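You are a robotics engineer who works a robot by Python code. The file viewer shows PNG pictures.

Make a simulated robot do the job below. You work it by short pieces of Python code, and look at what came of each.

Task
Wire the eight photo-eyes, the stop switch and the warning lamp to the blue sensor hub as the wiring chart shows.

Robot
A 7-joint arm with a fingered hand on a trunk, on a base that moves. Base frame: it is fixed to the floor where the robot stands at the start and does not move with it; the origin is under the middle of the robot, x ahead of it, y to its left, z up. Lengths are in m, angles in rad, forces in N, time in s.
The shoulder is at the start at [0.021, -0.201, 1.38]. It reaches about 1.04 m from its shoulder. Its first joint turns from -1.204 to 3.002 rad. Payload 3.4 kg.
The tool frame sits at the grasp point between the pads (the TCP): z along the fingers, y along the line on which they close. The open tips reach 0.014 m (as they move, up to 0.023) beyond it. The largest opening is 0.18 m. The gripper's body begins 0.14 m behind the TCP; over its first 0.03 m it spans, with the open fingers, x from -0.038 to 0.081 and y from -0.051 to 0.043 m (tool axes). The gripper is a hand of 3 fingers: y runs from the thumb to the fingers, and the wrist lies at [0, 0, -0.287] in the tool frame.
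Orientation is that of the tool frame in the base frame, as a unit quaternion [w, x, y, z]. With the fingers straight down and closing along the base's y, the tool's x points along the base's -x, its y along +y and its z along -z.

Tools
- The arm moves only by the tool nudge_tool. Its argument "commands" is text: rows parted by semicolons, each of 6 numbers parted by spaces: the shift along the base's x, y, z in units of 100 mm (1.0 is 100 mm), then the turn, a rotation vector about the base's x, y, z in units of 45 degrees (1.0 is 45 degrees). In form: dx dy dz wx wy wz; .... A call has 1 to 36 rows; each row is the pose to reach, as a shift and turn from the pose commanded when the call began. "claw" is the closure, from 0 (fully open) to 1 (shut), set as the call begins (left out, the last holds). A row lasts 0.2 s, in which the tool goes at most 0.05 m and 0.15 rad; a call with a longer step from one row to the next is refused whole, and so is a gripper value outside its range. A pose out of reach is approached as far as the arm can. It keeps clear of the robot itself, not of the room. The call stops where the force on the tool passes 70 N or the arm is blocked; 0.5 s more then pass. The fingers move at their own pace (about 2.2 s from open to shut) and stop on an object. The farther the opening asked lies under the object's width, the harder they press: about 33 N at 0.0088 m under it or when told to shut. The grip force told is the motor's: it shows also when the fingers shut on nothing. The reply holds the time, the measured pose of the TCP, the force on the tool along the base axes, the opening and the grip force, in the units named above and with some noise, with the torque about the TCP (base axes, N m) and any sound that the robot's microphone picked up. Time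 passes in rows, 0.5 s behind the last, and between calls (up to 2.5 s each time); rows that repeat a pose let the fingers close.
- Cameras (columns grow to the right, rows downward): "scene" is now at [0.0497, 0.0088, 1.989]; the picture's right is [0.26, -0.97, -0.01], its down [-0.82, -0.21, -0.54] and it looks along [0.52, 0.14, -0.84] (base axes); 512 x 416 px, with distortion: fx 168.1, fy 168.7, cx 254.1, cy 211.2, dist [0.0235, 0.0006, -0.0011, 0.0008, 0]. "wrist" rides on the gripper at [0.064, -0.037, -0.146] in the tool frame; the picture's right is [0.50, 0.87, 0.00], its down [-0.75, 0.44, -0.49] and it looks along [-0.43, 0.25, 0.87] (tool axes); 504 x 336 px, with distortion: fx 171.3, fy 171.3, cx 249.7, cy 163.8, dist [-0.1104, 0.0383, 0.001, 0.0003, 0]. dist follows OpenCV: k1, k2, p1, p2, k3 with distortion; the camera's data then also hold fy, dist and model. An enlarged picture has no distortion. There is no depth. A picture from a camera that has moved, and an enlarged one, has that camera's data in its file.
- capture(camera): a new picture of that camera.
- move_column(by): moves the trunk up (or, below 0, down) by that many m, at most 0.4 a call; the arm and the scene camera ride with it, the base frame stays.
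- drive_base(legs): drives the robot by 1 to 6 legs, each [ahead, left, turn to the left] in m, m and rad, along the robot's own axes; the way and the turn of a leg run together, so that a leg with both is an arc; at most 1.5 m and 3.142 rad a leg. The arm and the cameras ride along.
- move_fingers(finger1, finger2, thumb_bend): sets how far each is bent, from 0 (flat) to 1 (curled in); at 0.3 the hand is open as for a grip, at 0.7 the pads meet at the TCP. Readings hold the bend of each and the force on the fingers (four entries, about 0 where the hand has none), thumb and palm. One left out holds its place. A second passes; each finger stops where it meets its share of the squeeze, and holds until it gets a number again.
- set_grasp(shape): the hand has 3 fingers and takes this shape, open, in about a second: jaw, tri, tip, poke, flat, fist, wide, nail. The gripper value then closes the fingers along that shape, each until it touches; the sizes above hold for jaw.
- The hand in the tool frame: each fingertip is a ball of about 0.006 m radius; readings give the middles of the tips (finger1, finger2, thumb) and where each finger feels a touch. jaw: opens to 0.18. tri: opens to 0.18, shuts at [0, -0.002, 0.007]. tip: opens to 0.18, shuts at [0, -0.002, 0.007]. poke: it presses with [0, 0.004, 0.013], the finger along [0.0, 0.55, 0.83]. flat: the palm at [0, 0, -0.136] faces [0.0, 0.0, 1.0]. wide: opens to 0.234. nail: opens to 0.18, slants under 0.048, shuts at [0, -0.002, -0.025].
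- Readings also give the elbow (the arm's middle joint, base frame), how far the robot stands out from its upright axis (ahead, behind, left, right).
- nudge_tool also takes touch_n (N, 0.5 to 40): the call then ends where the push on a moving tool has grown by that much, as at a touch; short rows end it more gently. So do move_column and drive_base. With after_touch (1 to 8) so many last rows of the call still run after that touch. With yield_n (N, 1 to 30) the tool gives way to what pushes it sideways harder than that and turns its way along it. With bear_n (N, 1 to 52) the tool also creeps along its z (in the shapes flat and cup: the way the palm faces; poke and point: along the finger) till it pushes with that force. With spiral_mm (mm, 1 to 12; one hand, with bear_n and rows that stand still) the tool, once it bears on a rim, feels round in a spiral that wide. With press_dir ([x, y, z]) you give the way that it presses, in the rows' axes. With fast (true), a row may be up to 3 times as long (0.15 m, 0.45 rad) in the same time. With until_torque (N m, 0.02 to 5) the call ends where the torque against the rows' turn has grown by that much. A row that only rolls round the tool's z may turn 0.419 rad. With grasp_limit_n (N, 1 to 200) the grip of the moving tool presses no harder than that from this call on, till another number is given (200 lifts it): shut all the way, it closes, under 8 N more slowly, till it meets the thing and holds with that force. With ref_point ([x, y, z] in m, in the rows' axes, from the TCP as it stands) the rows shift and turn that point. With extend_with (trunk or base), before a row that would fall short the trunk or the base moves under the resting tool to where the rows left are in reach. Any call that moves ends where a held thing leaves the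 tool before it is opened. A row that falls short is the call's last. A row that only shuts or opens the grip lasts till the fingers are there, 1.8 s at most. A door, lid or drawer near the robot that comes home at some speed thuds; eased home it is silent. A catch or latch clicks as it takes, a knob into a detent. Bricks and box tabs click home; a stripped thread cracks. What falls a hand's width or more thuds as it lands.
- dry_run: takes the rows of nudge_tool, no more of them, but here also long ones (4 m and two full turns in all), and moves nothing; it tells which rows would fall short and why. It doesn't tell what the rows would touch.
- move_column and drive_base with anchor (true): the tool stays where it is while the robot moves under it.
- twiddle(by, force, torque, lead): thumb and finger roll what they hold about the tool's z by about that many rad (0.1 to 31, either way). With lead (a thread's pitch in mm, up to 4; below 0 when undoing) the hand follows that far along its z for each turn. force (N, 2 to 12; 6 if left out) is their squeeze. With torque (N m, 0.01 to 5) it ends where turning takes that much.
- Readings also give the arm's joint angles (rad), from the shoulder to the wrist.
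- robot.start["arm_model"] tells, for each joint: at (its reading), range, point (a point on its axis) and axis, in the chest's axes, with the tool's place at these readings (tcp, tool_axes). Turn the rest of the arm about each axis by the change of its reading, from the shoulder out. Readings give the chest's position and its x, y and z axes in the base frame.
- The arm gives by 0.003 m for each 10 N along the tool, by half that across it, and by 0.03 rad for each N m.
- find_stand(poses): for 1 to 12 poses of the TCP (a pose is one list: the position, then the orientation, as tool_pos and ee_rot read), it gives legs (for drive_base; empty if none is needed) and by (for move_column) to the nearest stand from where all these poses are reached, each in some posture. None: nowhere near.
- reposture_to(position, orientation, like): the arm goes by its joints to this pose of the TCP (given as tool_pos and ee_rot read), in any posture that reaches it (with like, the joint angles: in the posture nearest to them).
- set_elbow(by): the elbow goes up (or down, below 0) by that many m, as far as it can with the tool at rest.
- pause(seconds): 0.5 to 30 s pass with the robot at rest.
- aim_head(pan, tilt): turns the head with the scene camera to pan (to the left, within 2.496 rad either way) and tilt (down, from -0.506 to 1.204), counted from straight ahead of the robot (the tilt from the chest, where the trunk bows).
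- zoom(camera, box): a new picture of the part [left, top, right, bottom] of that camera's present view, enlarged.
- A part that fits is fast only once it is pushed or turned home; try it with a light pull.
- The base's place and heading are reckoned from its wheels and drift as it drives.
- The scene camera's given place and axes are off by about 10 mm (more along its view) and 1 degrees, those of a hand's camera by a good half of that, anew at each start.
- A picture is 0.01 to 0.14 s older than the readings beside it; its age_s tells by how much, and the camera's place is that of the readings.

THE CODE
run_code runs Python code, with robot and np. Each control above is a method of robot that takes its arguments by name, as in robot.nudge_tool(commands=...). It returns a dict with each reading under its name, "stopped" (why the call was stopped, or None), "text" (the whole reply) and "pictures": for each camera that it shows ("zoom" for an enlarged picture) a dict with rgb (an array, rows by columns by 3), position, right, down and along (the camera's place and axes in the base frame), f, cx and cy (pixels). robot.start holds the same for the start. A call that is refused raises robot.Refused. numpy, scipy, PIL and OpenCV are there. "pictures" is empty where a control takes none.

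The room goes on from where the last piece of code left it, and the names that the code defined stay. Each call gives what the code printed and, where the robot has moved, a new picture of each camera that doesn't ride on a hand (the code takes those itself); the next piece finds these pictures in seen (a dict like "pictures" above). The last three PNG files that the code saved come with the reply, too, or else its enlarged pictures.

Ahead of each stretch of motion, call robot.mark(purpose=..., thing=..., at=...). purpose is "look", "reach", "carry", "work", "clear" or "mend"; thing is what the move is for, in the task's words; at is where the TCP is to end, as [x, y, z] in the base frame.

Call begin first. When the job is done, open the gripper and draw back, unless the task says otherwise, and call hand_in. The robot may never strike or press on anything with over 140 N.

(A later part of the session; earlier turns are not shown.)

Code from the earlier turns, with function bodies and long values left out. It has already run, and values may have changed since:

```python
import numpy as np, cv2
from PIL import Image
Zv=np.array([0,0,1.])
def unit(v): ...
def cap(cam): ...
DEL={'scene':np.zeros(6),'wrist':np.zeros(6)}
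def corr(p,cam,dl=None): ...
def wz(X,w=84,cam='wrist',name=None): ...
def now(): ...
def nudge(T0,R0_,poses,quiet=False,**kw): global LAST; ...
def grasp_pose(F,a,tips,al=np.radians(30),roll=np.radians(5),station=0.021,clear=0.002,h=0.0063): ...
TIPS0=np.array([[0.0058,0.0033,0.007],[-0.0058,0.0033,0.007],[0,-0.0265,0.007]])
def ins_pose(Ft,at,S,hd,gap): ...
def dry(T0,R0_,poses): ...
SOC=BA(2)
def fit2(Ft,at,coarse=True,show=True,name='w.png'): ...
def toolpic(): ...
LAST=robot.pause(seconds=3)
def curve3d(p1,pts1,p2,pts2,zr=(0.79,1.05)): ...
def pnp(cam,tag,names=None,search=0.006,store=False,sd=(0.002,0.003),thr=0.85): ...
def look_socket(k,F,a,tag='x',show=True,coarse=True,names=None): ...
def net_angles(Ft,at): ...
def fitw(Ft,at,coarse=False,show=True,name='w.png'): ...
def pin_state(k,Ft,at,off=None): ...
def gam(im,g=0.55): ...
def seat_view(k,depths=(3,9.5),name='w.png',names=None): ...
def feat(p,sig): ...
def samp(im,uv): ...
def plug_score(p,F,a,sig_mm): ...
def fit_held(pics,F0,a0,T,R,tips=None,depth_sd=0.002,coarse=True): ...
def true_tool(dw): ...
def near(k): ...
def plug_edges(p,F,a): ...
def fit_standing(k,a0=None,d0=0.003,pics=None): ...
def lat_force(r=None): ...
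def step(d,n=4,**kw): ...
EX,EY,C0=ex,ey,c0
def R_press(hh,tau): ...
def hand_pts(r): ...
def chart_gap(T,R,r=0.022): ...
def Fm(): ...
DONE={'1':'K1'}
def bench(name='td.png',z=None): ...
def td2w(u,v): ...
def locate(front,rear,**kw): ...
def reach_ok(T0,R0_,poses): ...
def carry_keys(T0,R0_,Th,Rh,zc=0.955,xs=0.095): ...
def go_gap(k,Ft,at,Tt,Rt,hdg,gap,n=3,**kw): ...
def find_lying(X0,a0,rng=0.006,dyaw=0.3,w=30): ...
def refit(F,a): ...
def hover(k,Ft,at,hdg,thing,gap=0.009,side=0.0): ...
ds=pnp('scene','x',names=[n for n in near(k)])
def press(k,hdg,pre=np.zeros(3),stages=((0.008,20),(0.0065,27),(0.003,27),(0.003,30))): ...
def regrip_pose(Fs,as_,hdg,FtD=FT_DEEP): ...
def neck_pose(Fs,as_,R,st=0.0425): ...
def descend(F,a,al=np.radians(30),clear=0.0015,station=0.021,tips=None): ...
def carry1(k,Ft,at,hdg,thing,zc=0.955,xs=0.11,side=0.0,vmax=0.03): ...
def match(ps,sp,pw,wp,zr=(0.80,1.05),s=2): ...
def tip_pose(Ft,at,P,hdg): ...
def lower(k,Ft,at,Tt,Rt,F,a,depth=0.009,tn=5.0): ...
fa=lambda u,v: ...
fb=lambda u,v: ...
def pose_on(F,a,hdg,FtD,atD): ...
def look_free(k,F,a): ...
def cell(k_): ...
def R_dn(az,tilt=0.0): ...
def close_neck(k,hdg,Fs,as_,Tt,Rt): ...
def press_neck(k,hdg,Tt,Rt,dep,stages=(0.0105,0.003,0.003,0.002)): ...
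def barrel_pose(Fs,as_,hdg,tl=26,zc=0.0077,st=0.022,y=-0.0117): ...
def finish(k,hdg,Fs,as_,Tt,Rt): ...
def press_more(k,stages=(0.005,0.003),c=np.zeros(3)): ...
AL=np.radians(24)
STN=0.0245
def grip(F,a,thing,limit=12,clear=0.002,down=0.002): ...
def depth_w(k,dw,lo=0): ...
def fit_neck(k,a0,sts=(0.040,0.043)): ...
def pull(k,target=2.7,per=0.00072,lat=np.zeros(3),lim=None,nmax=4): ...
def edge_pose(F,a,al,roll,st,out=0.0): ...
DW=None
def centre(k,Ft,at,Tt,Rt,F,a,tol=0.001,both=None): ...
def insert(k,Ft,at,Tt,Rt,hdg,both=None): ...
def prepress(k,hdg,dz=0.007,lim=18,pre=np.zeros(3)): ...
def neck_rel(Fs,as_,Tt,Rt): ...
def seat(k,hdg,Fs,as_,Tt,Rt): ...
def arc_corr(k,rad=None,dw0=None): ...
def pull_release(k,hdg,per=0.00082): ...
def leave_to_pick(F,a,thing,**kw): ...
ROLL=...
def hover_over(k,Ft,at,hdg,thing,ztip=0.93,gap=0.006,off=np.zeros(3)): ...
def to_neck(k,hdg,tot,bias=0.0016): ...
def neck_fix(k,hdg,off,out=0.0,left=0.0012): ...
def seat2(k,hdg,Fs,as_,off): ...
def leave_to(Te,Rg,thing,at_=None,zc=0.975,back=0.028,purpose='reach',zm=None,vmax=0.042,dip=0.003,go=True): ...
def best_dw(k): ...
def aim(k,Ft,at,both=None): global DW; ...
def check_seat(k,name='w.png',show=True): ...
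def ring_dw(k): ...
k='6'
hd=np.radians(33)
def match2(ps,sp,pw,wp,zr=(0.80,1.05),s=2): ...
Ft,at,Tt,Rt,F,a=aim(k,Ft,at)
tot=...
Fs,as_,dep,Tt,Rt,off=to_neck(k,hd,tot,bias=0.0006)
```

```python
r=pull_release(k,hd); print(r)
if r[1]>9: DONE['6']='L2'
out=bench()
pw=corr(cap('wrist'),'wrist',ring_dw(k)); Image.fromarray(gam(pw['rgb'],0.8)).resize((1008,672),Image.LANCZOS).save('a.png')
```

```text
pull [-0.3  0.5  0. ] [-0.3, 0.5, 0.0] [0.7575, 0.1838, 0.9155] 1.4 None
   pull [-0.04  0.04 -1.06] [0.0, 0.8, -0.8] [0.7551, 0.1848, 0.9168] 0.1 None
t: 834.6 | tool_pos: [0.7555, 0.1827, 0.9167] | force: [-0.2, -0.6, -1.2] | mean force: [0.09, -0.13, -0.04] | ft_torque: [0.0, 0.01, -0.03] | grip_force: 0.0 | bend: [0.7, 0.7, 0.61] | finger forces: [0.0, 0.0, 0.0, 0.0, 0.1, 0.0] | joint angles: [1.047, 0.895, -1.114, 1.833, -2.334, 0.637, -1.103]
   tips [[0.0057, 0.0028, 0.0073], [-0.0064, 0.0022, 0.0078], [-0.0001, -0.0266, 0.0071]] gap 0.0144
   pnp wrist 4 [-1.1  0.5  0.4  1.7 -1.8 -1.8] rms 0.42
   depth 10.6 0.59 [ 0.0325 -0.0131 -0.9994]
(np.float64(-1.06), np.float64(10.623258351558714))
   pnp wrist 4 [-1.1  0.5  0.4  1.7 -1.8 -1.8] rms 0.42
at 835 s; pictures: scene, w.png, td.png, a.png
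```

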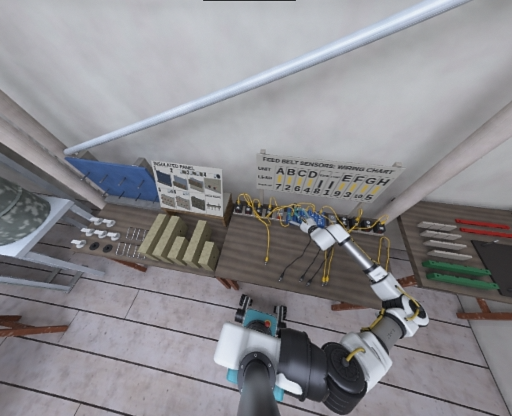

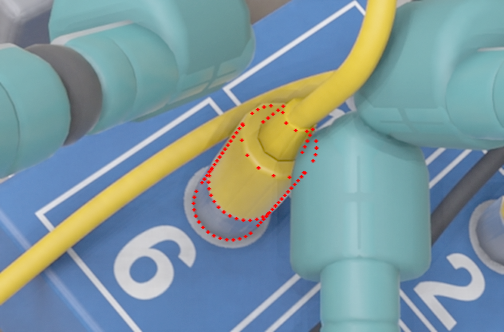

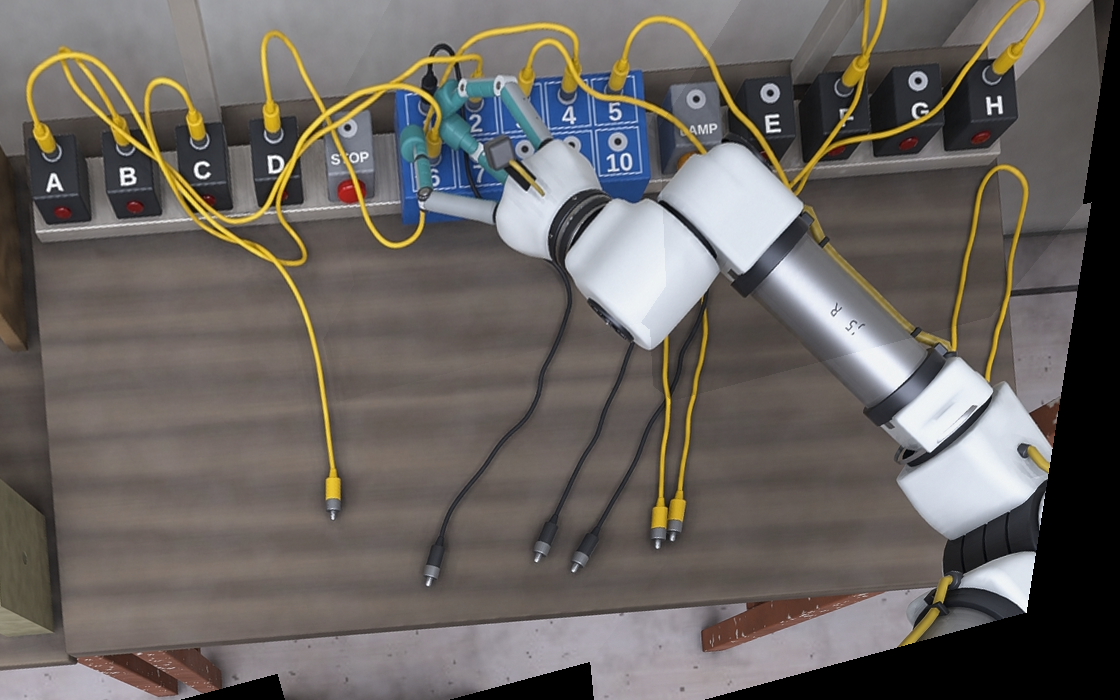

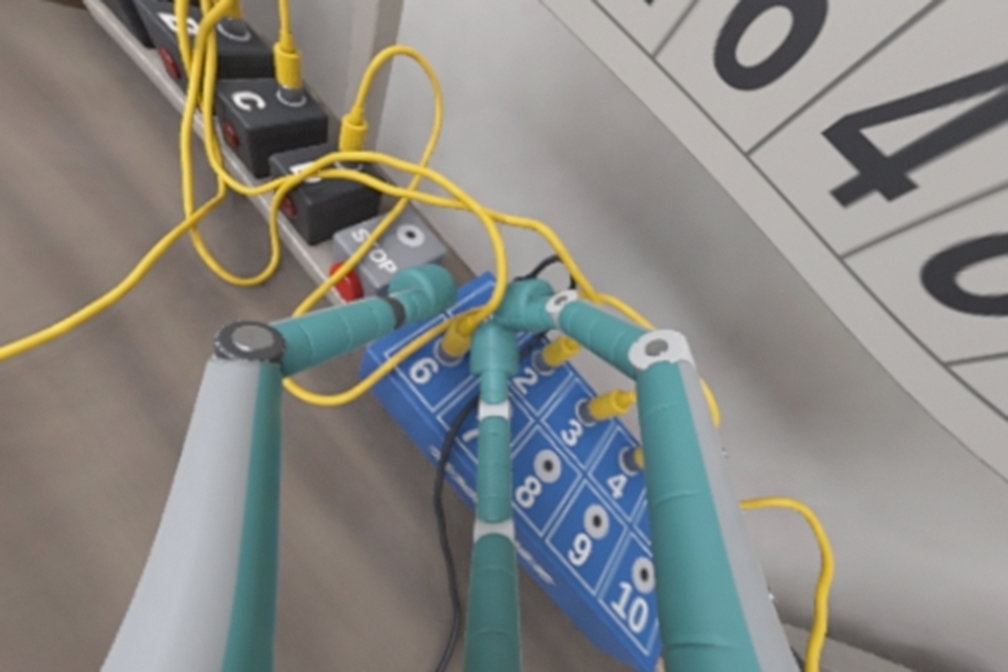

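```python
z=corr(wz([0.60,-0.03,0.81],60,'scene'),'scene',ds); Image.fromarray(gam(z['rgb'],0.8)).save('b.png')
ps=corr(wz([0.75,0.27,0.90],50,'scene'),'scene',ds); Image.fromarray(ps['rgb']).resize((1024,832),Image.LANCZOS).save('c.png')
Fp,ap=locate((540,553),(551,523))
thing='plug of the black lead for STOP'
Tg,Rg=grasp_pose(Fp,ap,TIPS0,al=AL,roll=ROLL,clear=0.002,h=0.006,station=STN)
poses=leave_to(Tg+Zv*0.025,Rg,thing,Tg,go=False,zc=0.96,dip=0.0)
T0,R0_=now(); Ft0,at0=np.array([-0.0217,-0.0105,0.0178]),unit([-0.918,-0.02,0.395])
for hdd in (5,12,18,25):
    Th,Rh=ins_pose(Ft0,at0,SOC['STOP'],np.radians(hdd),0.01); keys=carry_keys(Tg,Rg,Th,Rh,1.01,0.11)
    print(hdd,reach_ok(T0,R0_,poses+[(Tg,Rg)]+keys+[(Th+Zv*0.1,Rh),(Th,Rh),(Th-Zv*0.03,Rh)]), chart_gap(Th+Zv*0.1,Rh,0.008))
```

```text
scene fit [0.3959 0.081  0.8078] [-0.9207  0.3902  0.    ] 0.48
chart gap 95 rows 18
5 True 0.08673040273590862
12 True 0.08200412241077101
DRY: would fall short: row 25, 26 (row 25: joint 5 at its end (1 is at the shoulder); short by 0.029 m and 0.0 rad; another posture of the arm reaches the last pose; with extend_with the robot looks for a place from which the rows are in reach)
fingertips at the last pose, as now bent (base frame): [[0.789, 0.261, 0.883], [0.785, 0.259, 0.872], [0.777, 0.287, 0.877]]
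18 False 0.07739234240238693
25 True 0.07142873918094739
at 835 s; pictures: scene, b.png, c.png, s.png
```

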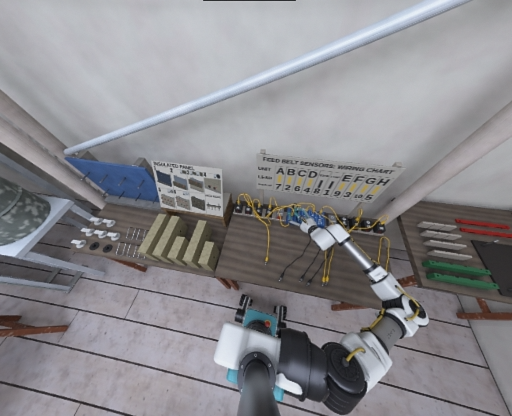

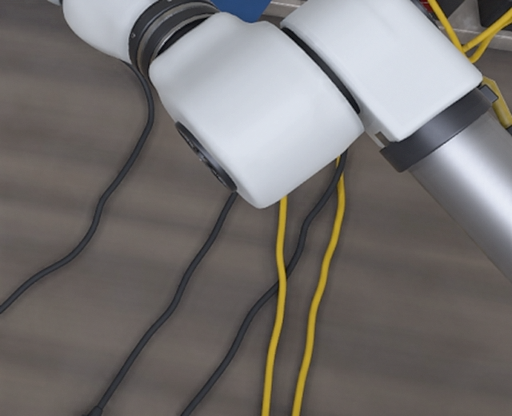

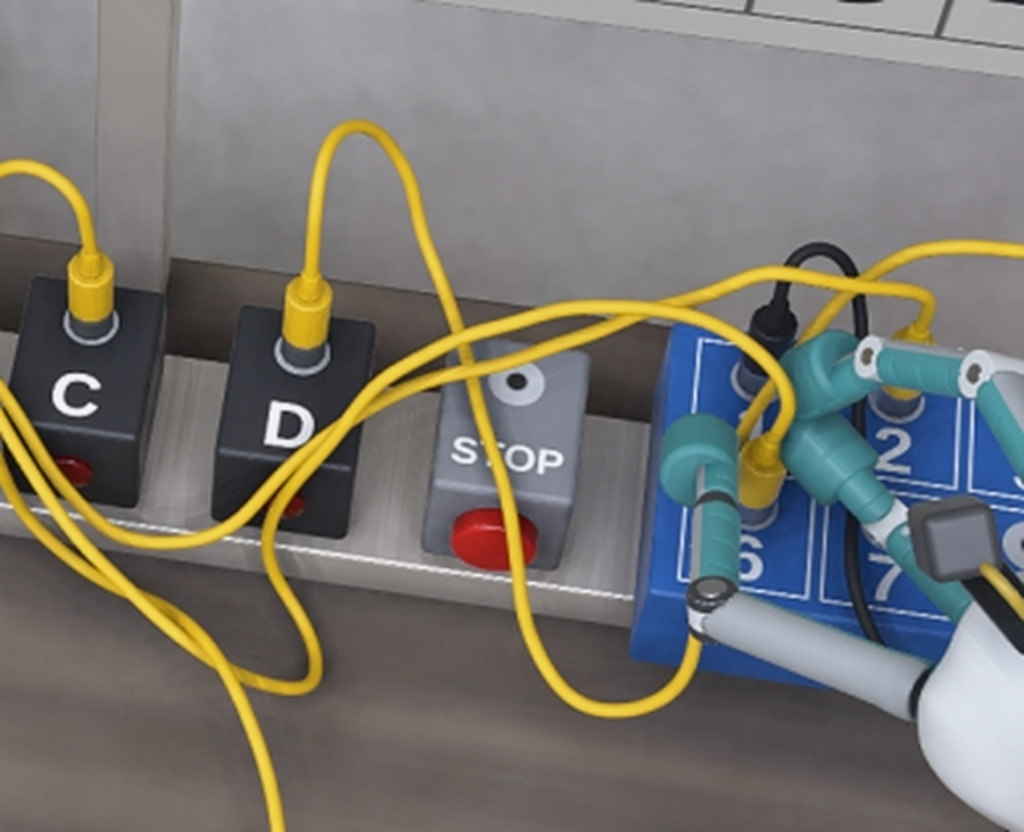

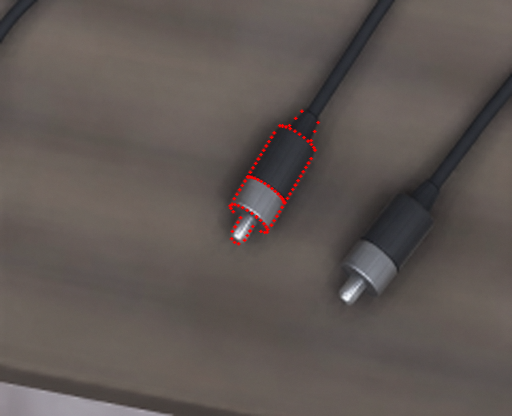

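```python
E3=np.stack([EX,EY,Zv],1)
print('L2'); X=match2(ps,[(740,335),(680,312),(600,305),(520,320),(450,343),(390,380)],pw,[(500,270),(492,230),(465,198),(430,172),(390,160),(350,156),(315,168),(285,185),(273,215)],zr=(0.86,1.03)); print(((X-SOC['STOP'])@E3*1000).round())
print('L1'); X=match2(ps,[(720,285),(620,325),(540,352),(480,372),(420,385)],pw,[(570,265),(540,228),(490,215),(455,203),(410,194),(380,183),(340,173),(300,177)],zr=(0.86,1.03)); print(((X-SOC['STOP'])@E3*1000).round())
print('L4'); X=match2(ps,[(425,240),(455,320),(480,400),(505,490),(520,600)],pw,[(438,110),(428,155),(412,190),(385,225),(350,262),(315,298),(295,320)],zr=(0.82,1.03)); print(((X-SOC['STOP'])@E3*1000).round())
```

```text
L2
(740, 335) [0.7889 0.2073 0.9115] res 2.8 z range 0.901 0.949
(680, 312) [0.7803 0.2274 0.9295] res 0.1 z range 0.923 0.935
(600, 305) [0.7768 0.2514 0.9295] res 0.1 z range 0.925 0.933
(520, 320) [0.7688 0.2742 0.9245] res 0.1 z range 0.921 0.927
(450, 343) [0.7624 0.2937 0.9135] res 0.2 z range 0.91 0.915
(390, 380) [0.7529 0.3096 0.9005] res 0.2 z range 0.898 0.902
[[ -2. -65.  47.]
 [ -9. -44.  65.]
 [-10. -20.  65.]
 [-17.   3.  60.]
 [-21.  23.  49.]
 [-30.  40.  36.]]
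L1
(720, 285) [0.7865 0.2176 0.939 ] res 0.1 z range 0.936 0.942
(620, 325) [0.7718 0.2443 0.9285] res 0.1 z range 0.925 0.931
(540, 352) [0.7657 0.2662 0.914 ] res 0.2 z range 0.911 0.917
(480, 372) [0.7575 0.2828 0.9085] res 0.2 z range 0.905 0.911
(420, 385) [0.7559 0.3004 0.8965] res 0.0 z range 0.893 0.899
[[ -4. -55.  75.]
 [-16. -27.  64.]
 [-20.  -5.  50.]
 [-27.  13.  44.]
 [-27.  30.  32.]]
L4
(425, 240) [0.8166 0.3101 0.888 ] res 0.0 z range 0.884 0.892
(455, 320) [0.7961 0.2951 0.8765] res 0.1 z range 0.873 0.88
(480, 400) [0.7712 0.2817 0.8715] res 0.1 z range 0.868 0.875
(505, 490) [0.7413 0.2677 0.8695] res 0.2 z range 0.866 0.872
(520, 600) [0.7085 0.2559 0.8605] res 0.1 z range 0.858 0.863
[[ 34.  35.  24.]
 [ 12.  22.  12.]
 [-14.  10.   7.]
 [-45.  -1.   5.]
 [-78. -10.  -4.]]
at 835 s; pictures: none, as the robot has not moved
```

```python
Tg,Rg=leave_to_pick(Fp,ap,thing,zc=0.95,dip=0.0)
F2,a2,s=refit(Fp,ap); print(LAST['fingertips'])
z=corr(wz([0.66,-0.04,0.81],50,'scene'),'scene',ds); Image.fromarray(gam(z['rgb'],0.8)).save('b.png')
```

```text
chart gap 95 rows 18
t: 838.6 | tool_pos: [0.413, 0.0602, 0.8411] | force: [0.6, 0.0, -1.1] | ft_torque: [-0.03, 0.01, -0.04] | grip_force: 0.1 | bend: [0.7, 0.7, 0.61] | finger forces: [0.0, 0.1, 0.0, 0.0, 0.0, 0.1] | joint angles: [1.115, 0.949, -1.23, 1.861, -1.503, 1.775, -0.244]
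   joints allow a turn about the tool's z of: [3.142, -2.618]
hover fit [0.397  0.081  0.8078] [-0.9241  0.3823  0.    ] 0.47 shift [ 1.1 -0.   0. ]
[[0.0057, 0.0028, 0.0073], [-0.0064, 0.0022, 0.0078], [-0.0001, -0.0266, 0.0071]]
at 839 s; pictures: scene, w.png, b.png
```

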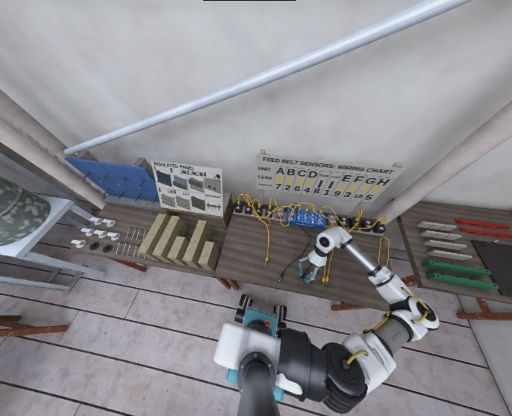

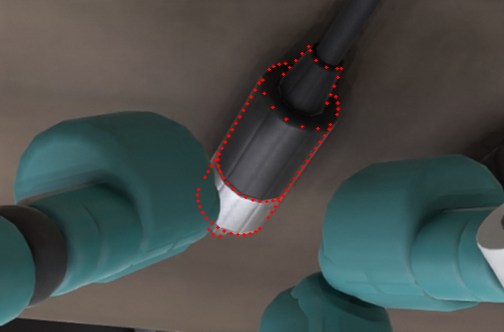

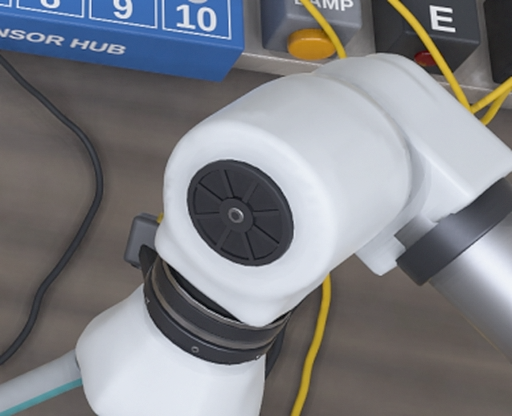

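```python
Ft,at=grip(F2,a2,thing)
```

```text
wrist fit [0.397  0.0809 0.8078] [-0.9244  0.3815  0.    ] 0.47 shift [-0. -0.  0.]
stopped: stopped in row 10: the force on the tool changed by as much as was asked; the commanded pose now lies on the row's line, as far along as the tool got | t: 841.1 | tool_pos: [0.4164, 0.0613, 0.8178] | force: [-0.2, -1.1, 2.2] | ft_torque: [0.02, -0.01, -0.01] | grip_force: 0.9 | bend: [0.7, 0.7, 0.61] | finger forces: [0.0, 0.0, 0.1, 0.1, 2.5, 0.0] | joint angles: [1.087, 0.934, -1.246, 1.826, -1.538, 1.747, -0.281]
   touch: [-, -, [0.0041, -0.0293, 0.014]]
   joints allow a turn about the tool's z of: [3.316, -2.618]
   stopped in row 10: the force on the tool changed by as much as was asked; the commanded pose now lies on the row's line, as far along as the tool got
   off [-0.  -0.2  1.6]
t: 842.2 | tool_pos: [0.4188, 0.0623, 0.8157] | force: [-1.0, 0.9, 1.5] | mean force: [0.19, 1.06, 3.54] | ft_torque: [0.08, -0.04, -0.03] | grip_force: 11.6 | bend: [0.71, 0.71, 0.62] | finger forces: [0.0, 0.1, 0.0, 0.0, 11.4, 0.0] | joint angles: [1.084, 0.934, -1.246, 1.824, -1.539, 1.744, -0.283]
   touch: [-, -, [-0.0003, -0.0181, 0.0069]]
   joints allow a turn about the tool's z of: [3.316, -2.618]
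   in hand F [-0.0225 -0.0109  0.016 ] a [-0.913  -0.0173  0.4077] tilt 24.1 stations [27.9 20.2 24. ] radii [12.6 12.3 10.6]
   score 0.36
   contact angles toward tips (f1,f2,thumb) [-16.  -1.  -3.]
   tips [[0.0032, 0.0023, 0.007], [-0.0041, 0.0014, 0.007], [0.0, -0.0221, 0.0067]]
at 842 s; pictures: scene, w.png
```

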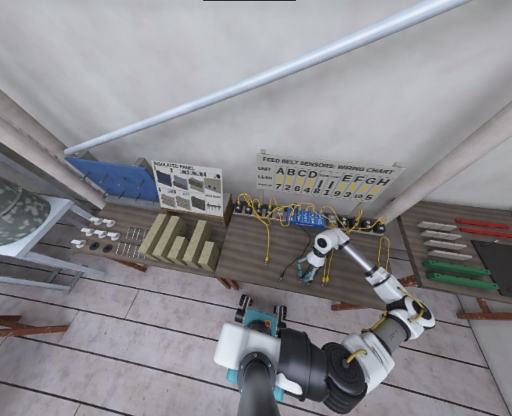

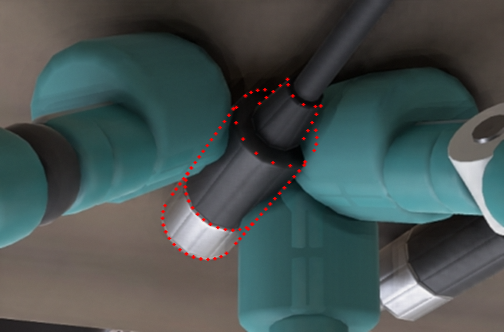

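```python
k='STOP'; hd=np.radians(12); thing='black plug to the stop switch'
Ft,at=carry1(k,Ft,at,hd,thing,zc=0.975,xs=0.12,side=0.0,vmax=0.028)
out=bench()
pw=corr(cap('wrist'),'wrist'); Image.fromarray(gam(pw['rgb'],0.8)).resize((1008,672),Image.LANCZOS).save('a.png')
```

```text
t: 846.9 | tool_pos: [0.662, 0.2509, 0.976] | force: [-0.4, 0.6, 0.0] | ft_torque: [0.02, 0.0, 0.0] | grip_force: 8.0 | bend: [0.71, 0.71, 0.62] | finger forces: [0.1, 0.0, 0.1, 0.1, 7.3, 0.1] | joint angles: [1.536, 0.623, -1.632, 2.278, -2.866, 1.454, -0.031]
   touch: [-, -, [0.0005, -0.0174, 0.0068]]
   joints allow a turn about the tool's z of: [2.967, -4.189]
   in hand F [-0.022  -0.0117  0.0168] a [-0.9105 -0.0344  0.4121] tilt 24.3 stations [28.  20.3 23.8] radii [12.7 12.7 10.2]
   score 0.4
   contact angles toward tips (f1,f2,thumb) [-13.   3.   1.]
   turned in hand by 1.0
at 847 s; pictures: scene, w.png, td.png, a.png
```

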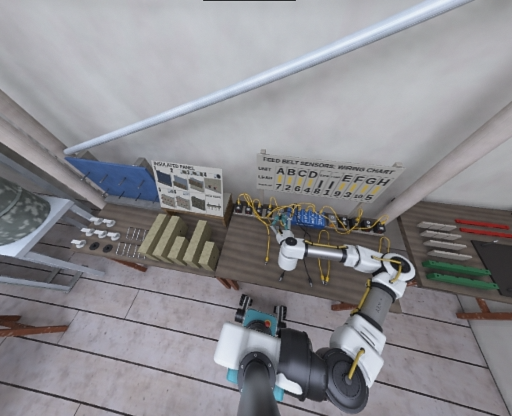

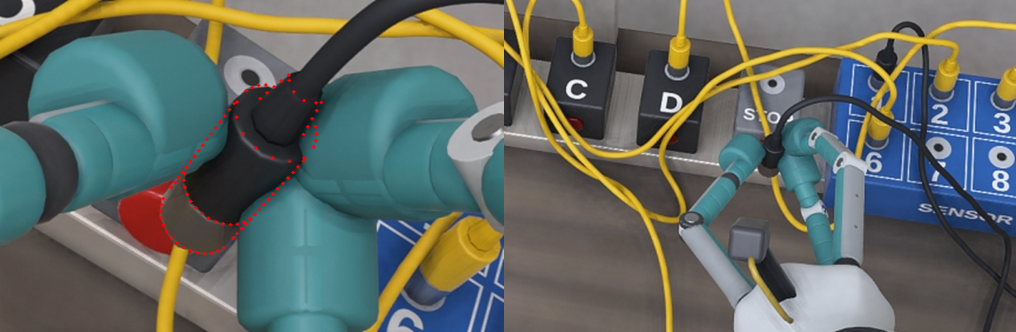

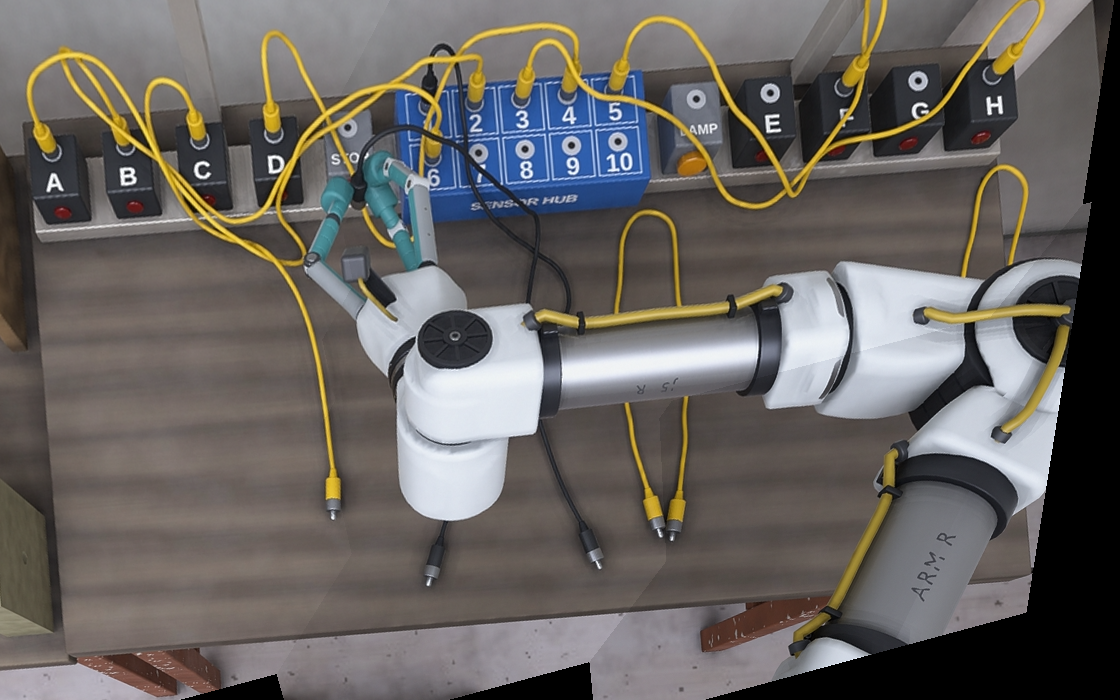

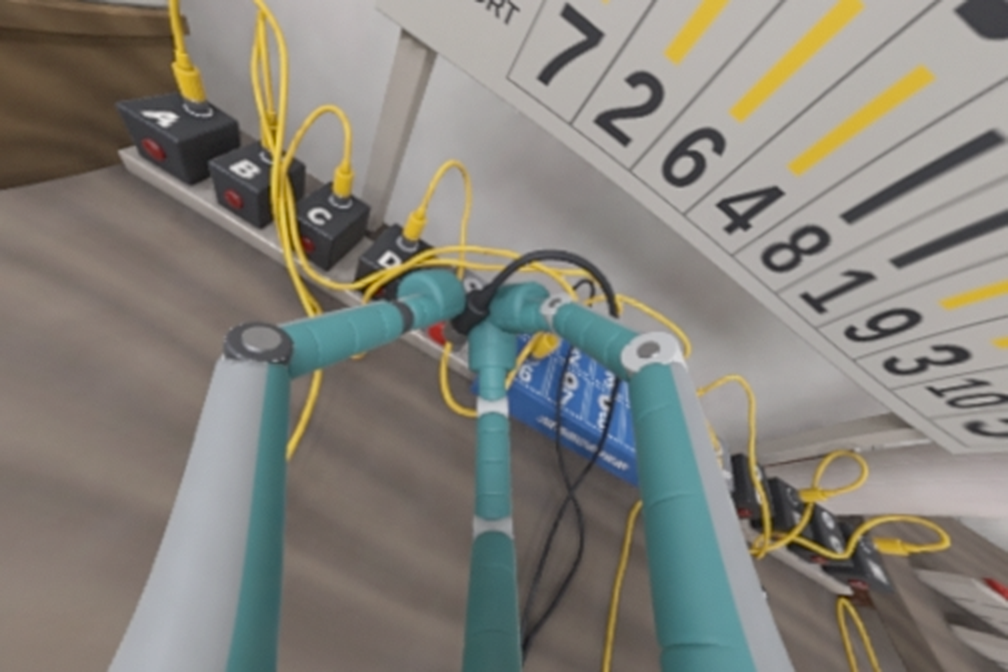

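```python
hv=np.array([np.cos(hd),np.sin(hd),0]); lv=np.array([-hv[1],hv[0],0])
Ft,at,Tt,Rt,F,a=hover_over(k,Ft,at,hd,thing,ztip=0.945,gap=0.007,off=EX*0.003)
s1=wz(SOC[k]+Zv*0.03-EX*0.03-EY*0.03,50,'scene'); Image.fromarray(s1['rgb']).resize((1024,832),Image.LANCZOS).save('s.png')
```

```text
chart gap 77 rows 10
t: 849.5 | tool_pos: [0.7807, 0.2596, 0.9073] | force: [-0.2, -0.2, 0.9] | ft_torque: [0.0, 0.04, -0.02] | grip_force: 8.2 | bend: [0.71, 0.71, 0.62] | finger forces: [0.0, 0.0, 0.0, 0.1, 6.9, 0.0] | joint angles: [1.813, 0.37, -2.121, 1.85, -2.864, 1.075, 0.325]
   touch: [-, -, [0.0005, -0.0185, 0.0074]]
   joints allow a turn about the tool's z of: [2.793, -3.84]
   pnp wrist 1 [-1.2 -0.1 -0.2  0.  -0.5  0. ] rms 0.02
   arc [-0.03  0.1   9.11] 0.204
   wrist only: tip-hole [ 1.1 -0.9  3.9] axis [ 0.002 -0.012 -1.   ] score 0.32
   in hand F [-0.0219 -0.0112  0.0172] a [-0.9101 -0.0263  0.4135] tilt 24.4 stations [27.9 20.2 23.9] radii [12.4 12.4 10.4]
at 850 s; pictures: scene, w.png, s.png
```

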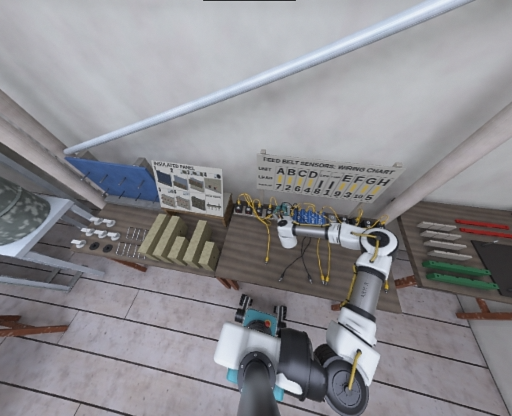

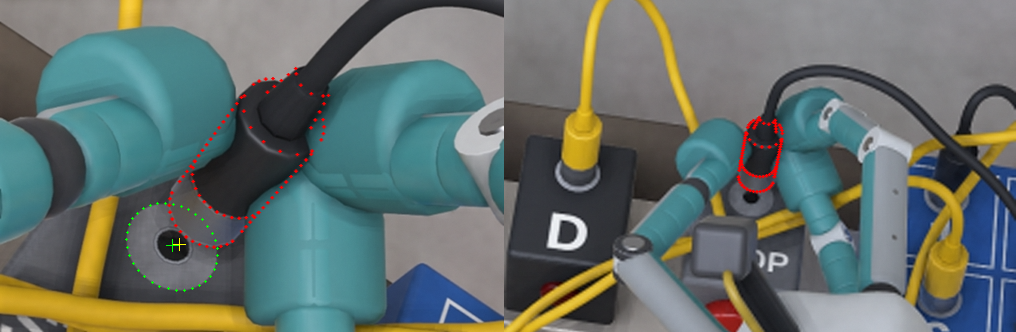

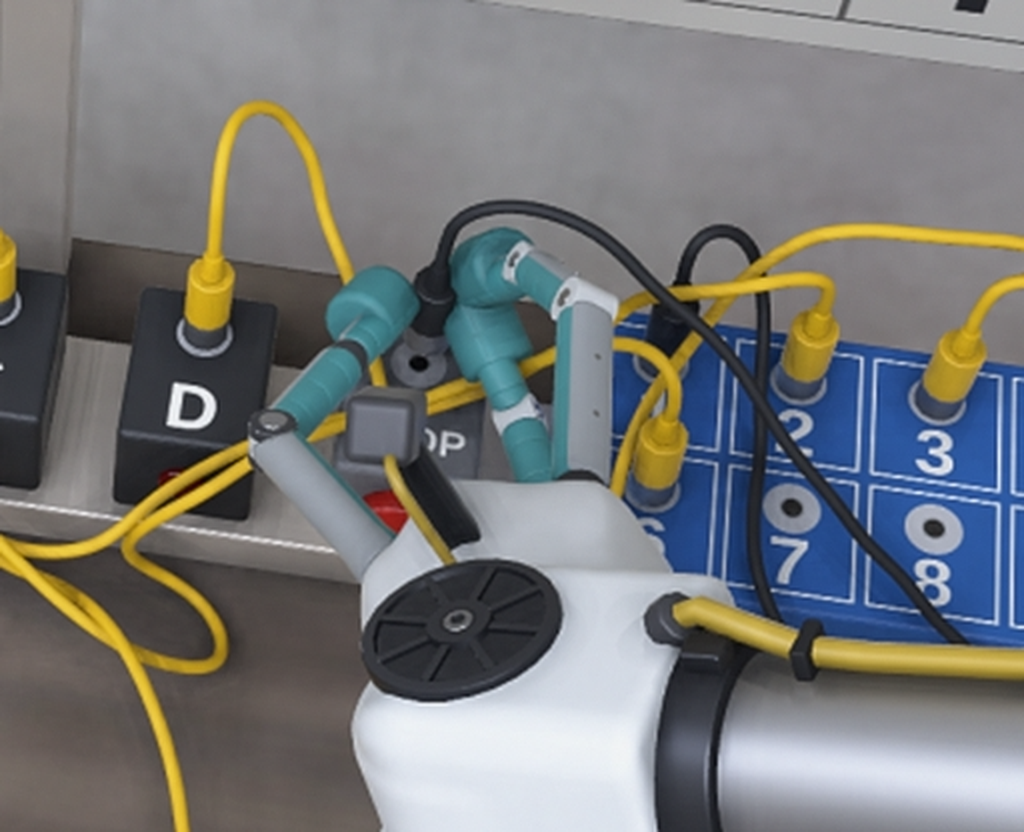

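```python
Fs,as_,dep,Tt,Rt=insert(k,Ft,at,Tt,Rt,hd)
```

```text
pnp wrist 0 [0. 0. 0. 0. 0. 0.] rms -1
   arc [ 1.05 -0.9   8.96] 0.196
   wrist only: tip-hole [-0.9  0.5  4.3] axis [ 0.002 -0.001 -1.   ] score 0.34
   in hand F [-0.0219 -0.0113  0.0174] a [-0.9086 -0.0292  0.4165] tilt 24.6 stations [28.  20.3 23.9] radii [12.4 12.4 10.4]
   contact angles toward tips (f1,f2,thumb) [-11.   5.   4.]
stopped: stopped in row 5: the force on the tool changed by as much as was asked; the commanded pose now lies on the row's line, as far along as the tool got | t: 852.3 | tool_pos: [0.7808, 0.2611, 0.9008] | force: [-0.5, 0.2, 1.8] | ft_torque: [0.02, 0.08, 0.0] | grip_force: 11.8 | bend: [0.71, 0.71, 0.63] | finger forces: [0.0, 0.1, 0.1, 0.0, 10.1, 0.0] | joint angles: [1.876, 0.286, -2.234, 1.831, -2.854, 1.059, 0.466]
   touch: [-, -, [0.0002, -0.0163, 0.0071]]
   joints allow a turn about the tool's z of: [2.618, -3.84]
   stopped in row 5: the force on the tool changed by as much as was asked; the commanded pose now lies on the row's line, as far along as the tool got
   pnp wrist 0 [0. 0. 0. 0. 0. 0.] rms -1
   arc [ 1.84 -0.91  9.05] 0.2
   standing in STOP depth mm 3.8 axis [-0.127 -0.    -0.992] lean 7.3 score [0.34, 0.28]
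   in hand F [-0.0249 -0.0109  0.0188] a [-0.9524 -0.0557  0.2997] tilt 17.4 stations [30.9 25.4 27.3] radii [11.6 11.8 11.3]
   contact angles toward tips (f1,f2,thumb) [ 8. 20. 21.]
at 852 s; pictures: scene, w.png
```

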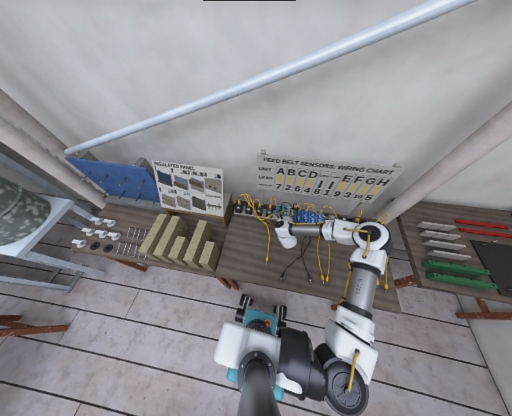

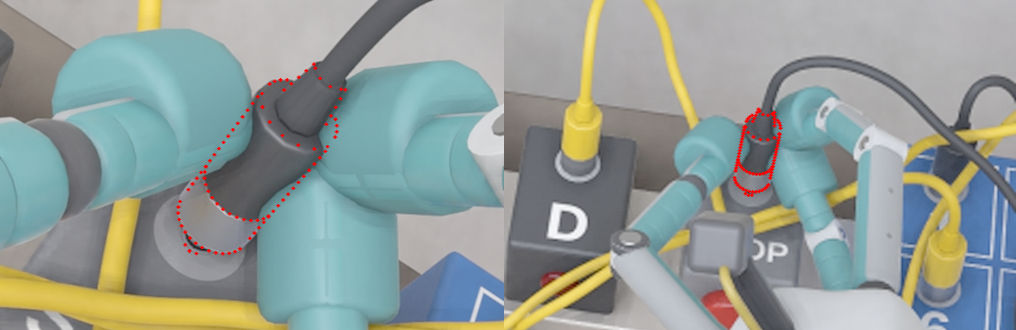

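```python
Ft_,at_,Tt,Rt,F,a=aim(k,np.array([-0.0219,-0.0113,0.0174]),unit([-0.9086,-0.0292,0.4165]),both=True)
q=corr(wz(SOC[k]+Zv*0.008,40),'wrist',DW); q2=corr(wz(SOC[k]+Zv*0.012,10,'scene'),'scene',ds)
Image.fromarray(np.hstack([gam(q['rgb'],1.3)[:330],gam(q2['rgb'],1.3)[43:373]])).save('a.png')
```

```text
pnp wrist 0 [0. 0. 0. 0. 0. 0.] rms -1
   arc [ 1.84 -0.9   9.04] 0.2
   wrist only: tip-hole [-1.9  0.4 -0.5] axis [-0.082  0.01  -0.997] score 0.35
   both: tip-hole [-2.4  0.5 -0. ] axis [-0.093  0.015 -0.996] ang 3
   in hand F [-0.0225 -0.0115  0.0156] a [-0.9387 -0.0598  0.3394] tilt 19.8 stations [28.4 20.5 23.4] radii [11.7 12.1 10.9]
at 852 s; pictures: w.png, a.png
```

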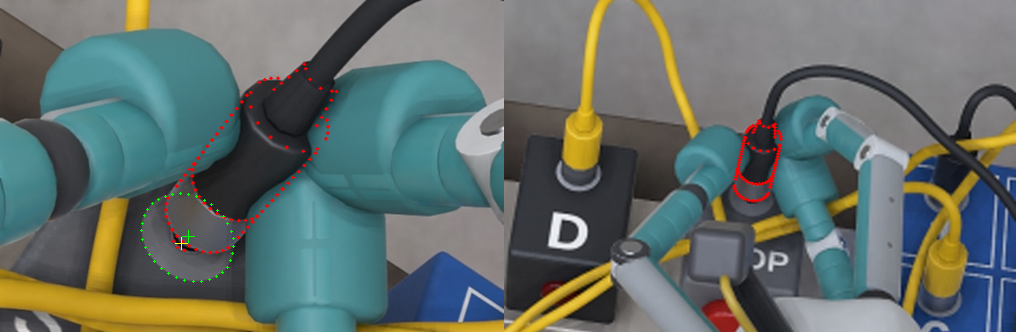

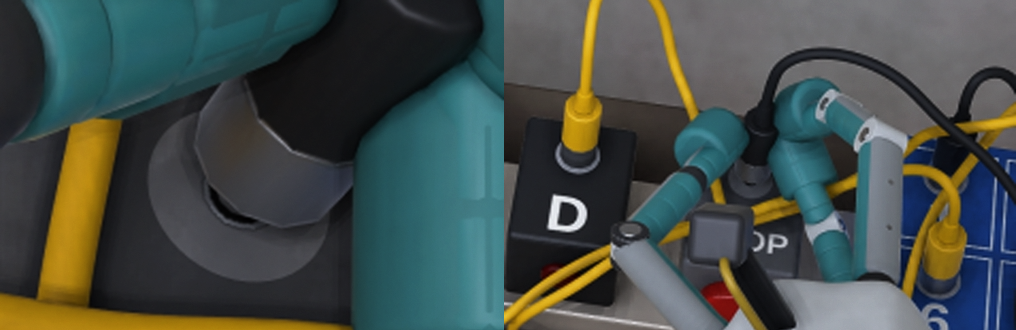

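```python
T0,R0_=now(); d=-EX*0.0027
nudge(T0,R0_,[(T0+d*0.6-Zv*0.0003,R0_),(T0+d-Zv*0.001,R0_),(T0+d-Zv*0.002,R0_),(T0+d-Zv*0.003,R0_)],touch_n=4.0)
Ft_,at_,Tt,Rt,F,a=aim(k,Ft_,at_)
q=corr(wz(SOC[k]+Zv*0.008,40),'wrist',DW); q2=corr(wz(SOC[k]+Zv*0.012,10,'scene'),'scene',ds)
Image.fromarray(np.hstack([gam(q['rgb'],1.0)[:330],gam(q2['rgb'],1.0)[43:373]])).save('a.png')
```

```text
stopped: stopped in row 4: the force on the tool changed by as much as was asked; the commanded pose now lies on the row's line, as far along as the tool got | t: 853.7 | tool_pos: [0.7803, 0.2605, 0.9002] | force: [1.1, -0.3, 2.6] | ft_torque: [-0.04, -0.03, 0.01] | grip_force: 10.3 | bend: [0.7, 0.71, 0.63] | finger forces: [0.0, 0.0, 0.0, 0.1, 8.2, 0.1] | joint angles: [1.911, 0.262, -2.267, 1.843, -2.843, 1.063, 0.51]
   touch: [-, -, [0.0002, -0.017, 0.0066]]
   joints allow a turn about the tool's z of: [2.618, -3.84]
   stopped in row 4: the force on the tool changed by as much as was asked; the commanded pose now lies on the row's line, as far along as the tool got
   pnp wrist 0 [0. 0. 0. 0. 0. 0.] rms -1
   arc [ 0.87 -1.21  8.77] 0.197
   wrist only: tip-hole [-1.8  0.2 -0.8] axis [-0.025 -0.008 -1.   ] score 0.34
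   in hand F [-0.0212 -0.0111  0.0168] a [-0.92   -0.0252  0.3911] tilt 23.0 stations [27.1 19.4 23.1] radii [12.2 12.4 10.6]
at 854 s; pictures: scene, w.png, a.png
```

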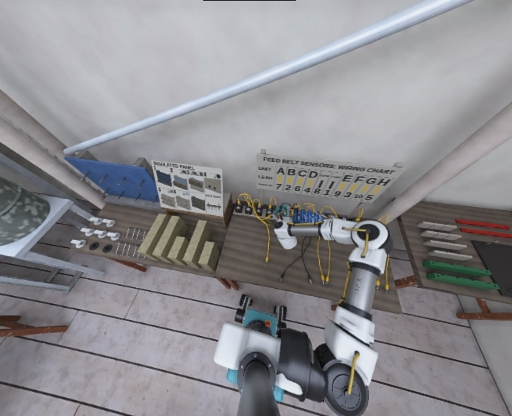

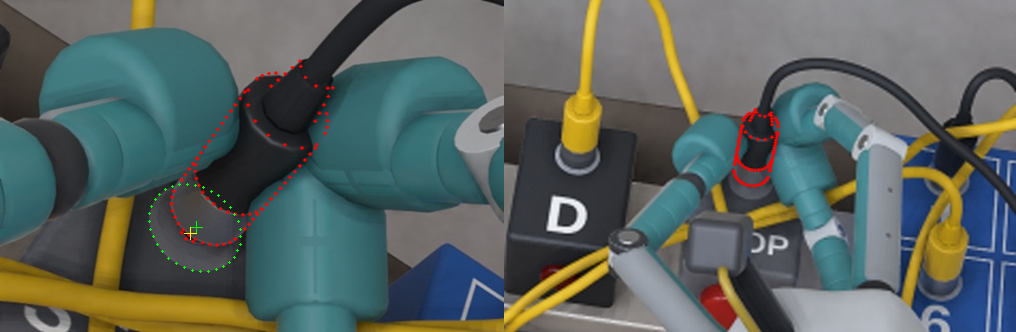

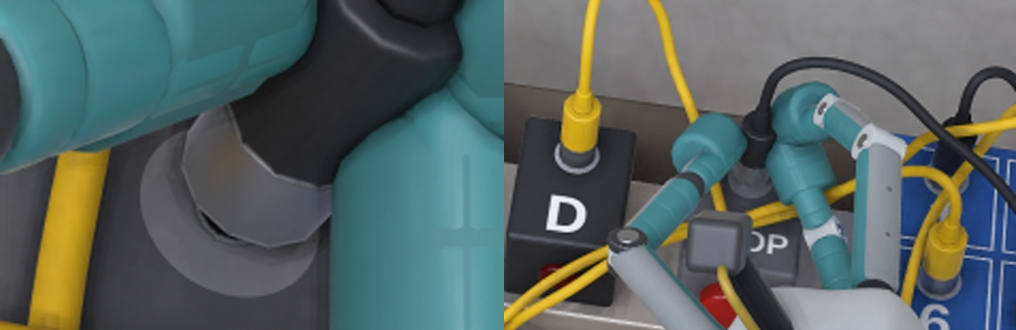

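```python
tot=prepress(k,hd,dz=0.006,lim=14)
Fs,as_,dep,Tt,Rt=check_seat(k)
q=corr(wz(SOC[k]+Zv*0.008,40),'wrist'); Image.fromarray(gam(q['rgb'],1.0)).save('a.png')
```

```text
t: 854.7 | tool_pos: [0.7785, 0.2611, 0.8983] | force: [-1.4, -0.2, 9.2] | ft_torque: [0.06, -0.01, 0.02] | grip_force: 14.4 | bend: [0.7, 0.71, 0.63] | finger forces: [0.0, 0.1, 0.1, 0.1, 12.0, 0.1] | joint angles: [1.911, 0.237, -2.297, 1.836, -2.861, 1.065, 0.555]
   touch: [-, -, [0.0004, -0.0179, 0.0065]]
   joints allow a turn about the tool's z of: [2.618, -3.84]
   pnp wrist 0 [0. 0. 0. 0. 0. 0.] rms -1
   arc [0.68 0.15 9.12] 0.195
   standing in STOP depth mm 5.1 axis [-0.045 -0.024 -0.999] lean 2.9 score [0.32, 0.21]
   in hand F [-0.0225 -0.0101  0.0197] a [-0.9315 -0.0119  0.3637] tilt 21.3 stations [30.5 24.6 25.4] radii [10.5 11.3 11.3]
   contact angles toward tips (f1,f2,thumb) [ 6. 20. 20.]
at 855 s; pictures: scene, w.png, a.png
```

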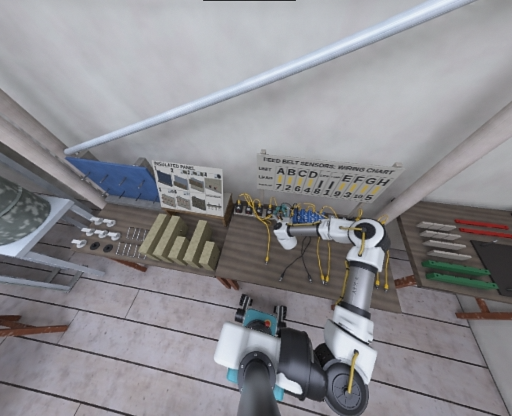

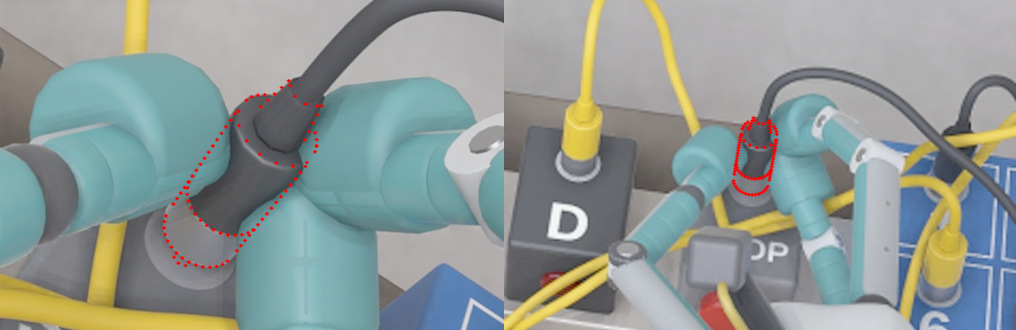

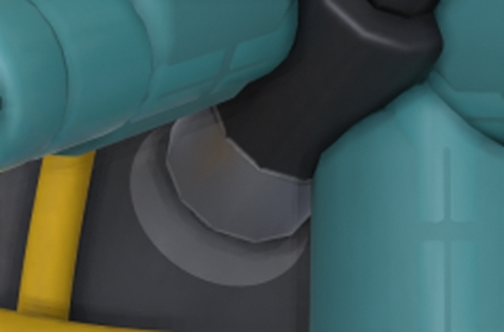

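```python
DBIAS=0.0025
def best_dw(k):
    dw=pnp('wrist','x',names=near(k))
    if not k.isdigit() or np.allclose(dw,DEL['wrist']):
        dw,x,p_=arc_corr(k,rad=0.009,dw0=dw)
        if DBIAS:
            v=unit(SOC[k]-p_['position']); Rm=np.stack([p_['right'],p_['down'],p_['along']],1); dw=dw.copy(); dw[:3]+=Rm.T@v*DBIAS
    return dw
Fs,as_,dep,Tt,Rt,off=to_neck(k,hd,tot,bias=0.0006); print(LAST['stopped'],LAST['joint angles'])
```

```text
t: 856.4 | tool_pos: [0.779, 0.2597, 0.9018] | force: [0.4, 0.5, 0.8] | mean force: [-0.02, -0.08, -0.17] | ft_torque: [0.0, 0.05, -0.03] | grip_force: 0.1 | bend: [0.7, 0.7, 0.61] | finger forces: [0.0, 0.0, 0.1, 0.0, 0.0, 0.0] | joint angles: [1.923, 0.241, -2.295, 1.843, -2.845, 1.059, 0.545]
   tips [[0.0078, 0.0025, 0.0083], [-0.0033, 0.0022, 0.0074], [-0.0003, -0.0277, 0.0062]] gap 0.0156
   pnp wrist 0 [0. 0. 0. 0. 0. 0.] rms -1
   arc [ 0.53 -0.94  9.1 ] 0.188
   standing in STOP depth mm 4.4 axis [-0.029 -0.018 -0.999] lean 1.9 score [0.48, 0.32]
   in hand F [-0.0235 -0.011   0.0188] a [-0.9225 -0.016   0.3857] tilt 22.7 stations [33.2 23.3 26. ] radii [13.2 13.2 17.3]
   contact angles toward tips (f1,f2,thumb) [-4. 11. 12.]
   pnp wrist 0 [0. 0. 0. 0. 0. 0.] rms -1
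   arc [ 2.23 -0.32  9.07] 0.257
   standing in STOP depth mm 5.1 axis [-0.049 -0.012 -0.999] lean 2.9 score [0.38, 0.21]
   in hand F [-0.0389 -0.0063  0.0266] a [-0.8999  0.0004  0.4362] tilt 25.9 stations [48.3 39.7 43.3] radii [10.1  9.3 20.2]
   contact angles toward tips (f1,f2,thumb) [-15.  11.   4.]
   free fit [-0.0389 -0.0061  0.0265] [-0.8971  0.0116  0.4416] 0.41 neck offset tool [ 0.2 -0.8  0.2] world [0.1 0.8 0.1]
   neck outward 0.4 left 0.7 up 0.1
None [1.965, 0.279, -2.232, 1.819, -2.688, 0.972, 0.422]
at 858 s; pictures: scene, w.png
```

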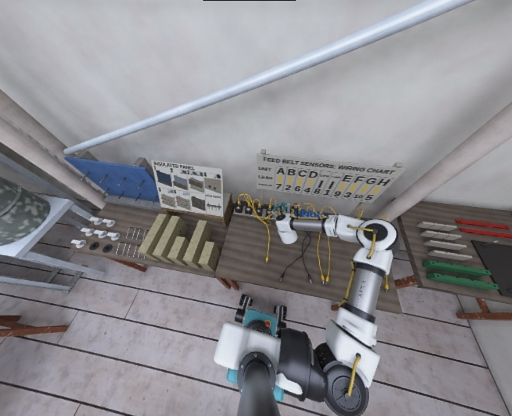

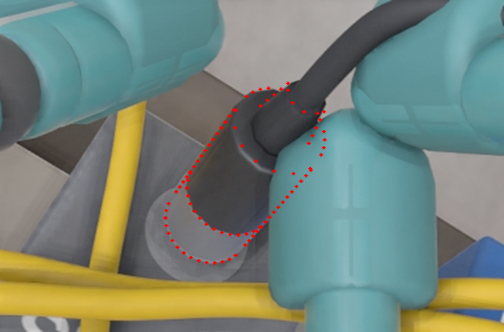

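```python
snap=seat2(k,hd,Fs,as_,off-hv*0.0004)
```

```text
closed [[0.004, 0.0001, 0.0079], [-0.0029, 0.0005, 0.0083], [0.0002, -0.0148, 0.0074]] gap 15.3 2.1 [-0.1, -0.4, -0.4]
   pnp wrist 0 [0. 0. 0. 0. 0. 0.] rms -1
   arc [ 2.4  -0.14  8.34] 0.105
   standing in STOP depth mm 5.4 axis [-0.084 -0.018 -0.996] lean 4.9 score [0.35, 0.12]
   in hand F [-0.0393 -0.0066  0.0268] a [-0.9148 -0.002   0.4038] tilt 23.8 stations [47.2 40.8 43.9] radii [6.6 7.3 8.5]
   contact angles toward tips (f1,f2,thumb) [-3. 20. 11.]
   upright by lean [-3.1 -0.7 -0. ] by pose [-1.9  0.3 -0. ]
t: 860.8 | tool_pos: [0.7802, 0.2644, 0.9143] | force: [0.6, 0.2, 7.3] | ft_torque: [0.09, -0.03, 0.02] | grip_force: 5.3 | bend: [0.7, 0.71, 0.66] | finger forces: [0.0, 0.0, 0.0, 0.0, 4.5, 0.1] | joint angles: [1.948, 0.283, -2.231, 1.822, -2.714, 0.986, 0.433]
   touch: [-, -, [0.0008, -0.0099, 0.0095]]
   joints allow a turn about the tool's z of: [3.491, -3.84]
   [[0.0071, -0.0015, 0.0088], [-0.0012, 0.0001, 0.0066], [-0.0003, -0.0138, 0.0064]]
   pnp wrist 0 [0. 0. 0. 0. 0. 0.] rms -1
   arc [1.47 2.87 9.32] 0.129
   depth 2.2 0.29 [ 0.0774  0.1464 -0.9862]
   SNAP False
at 861 s; pictures: scene, w.png, s.png
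```

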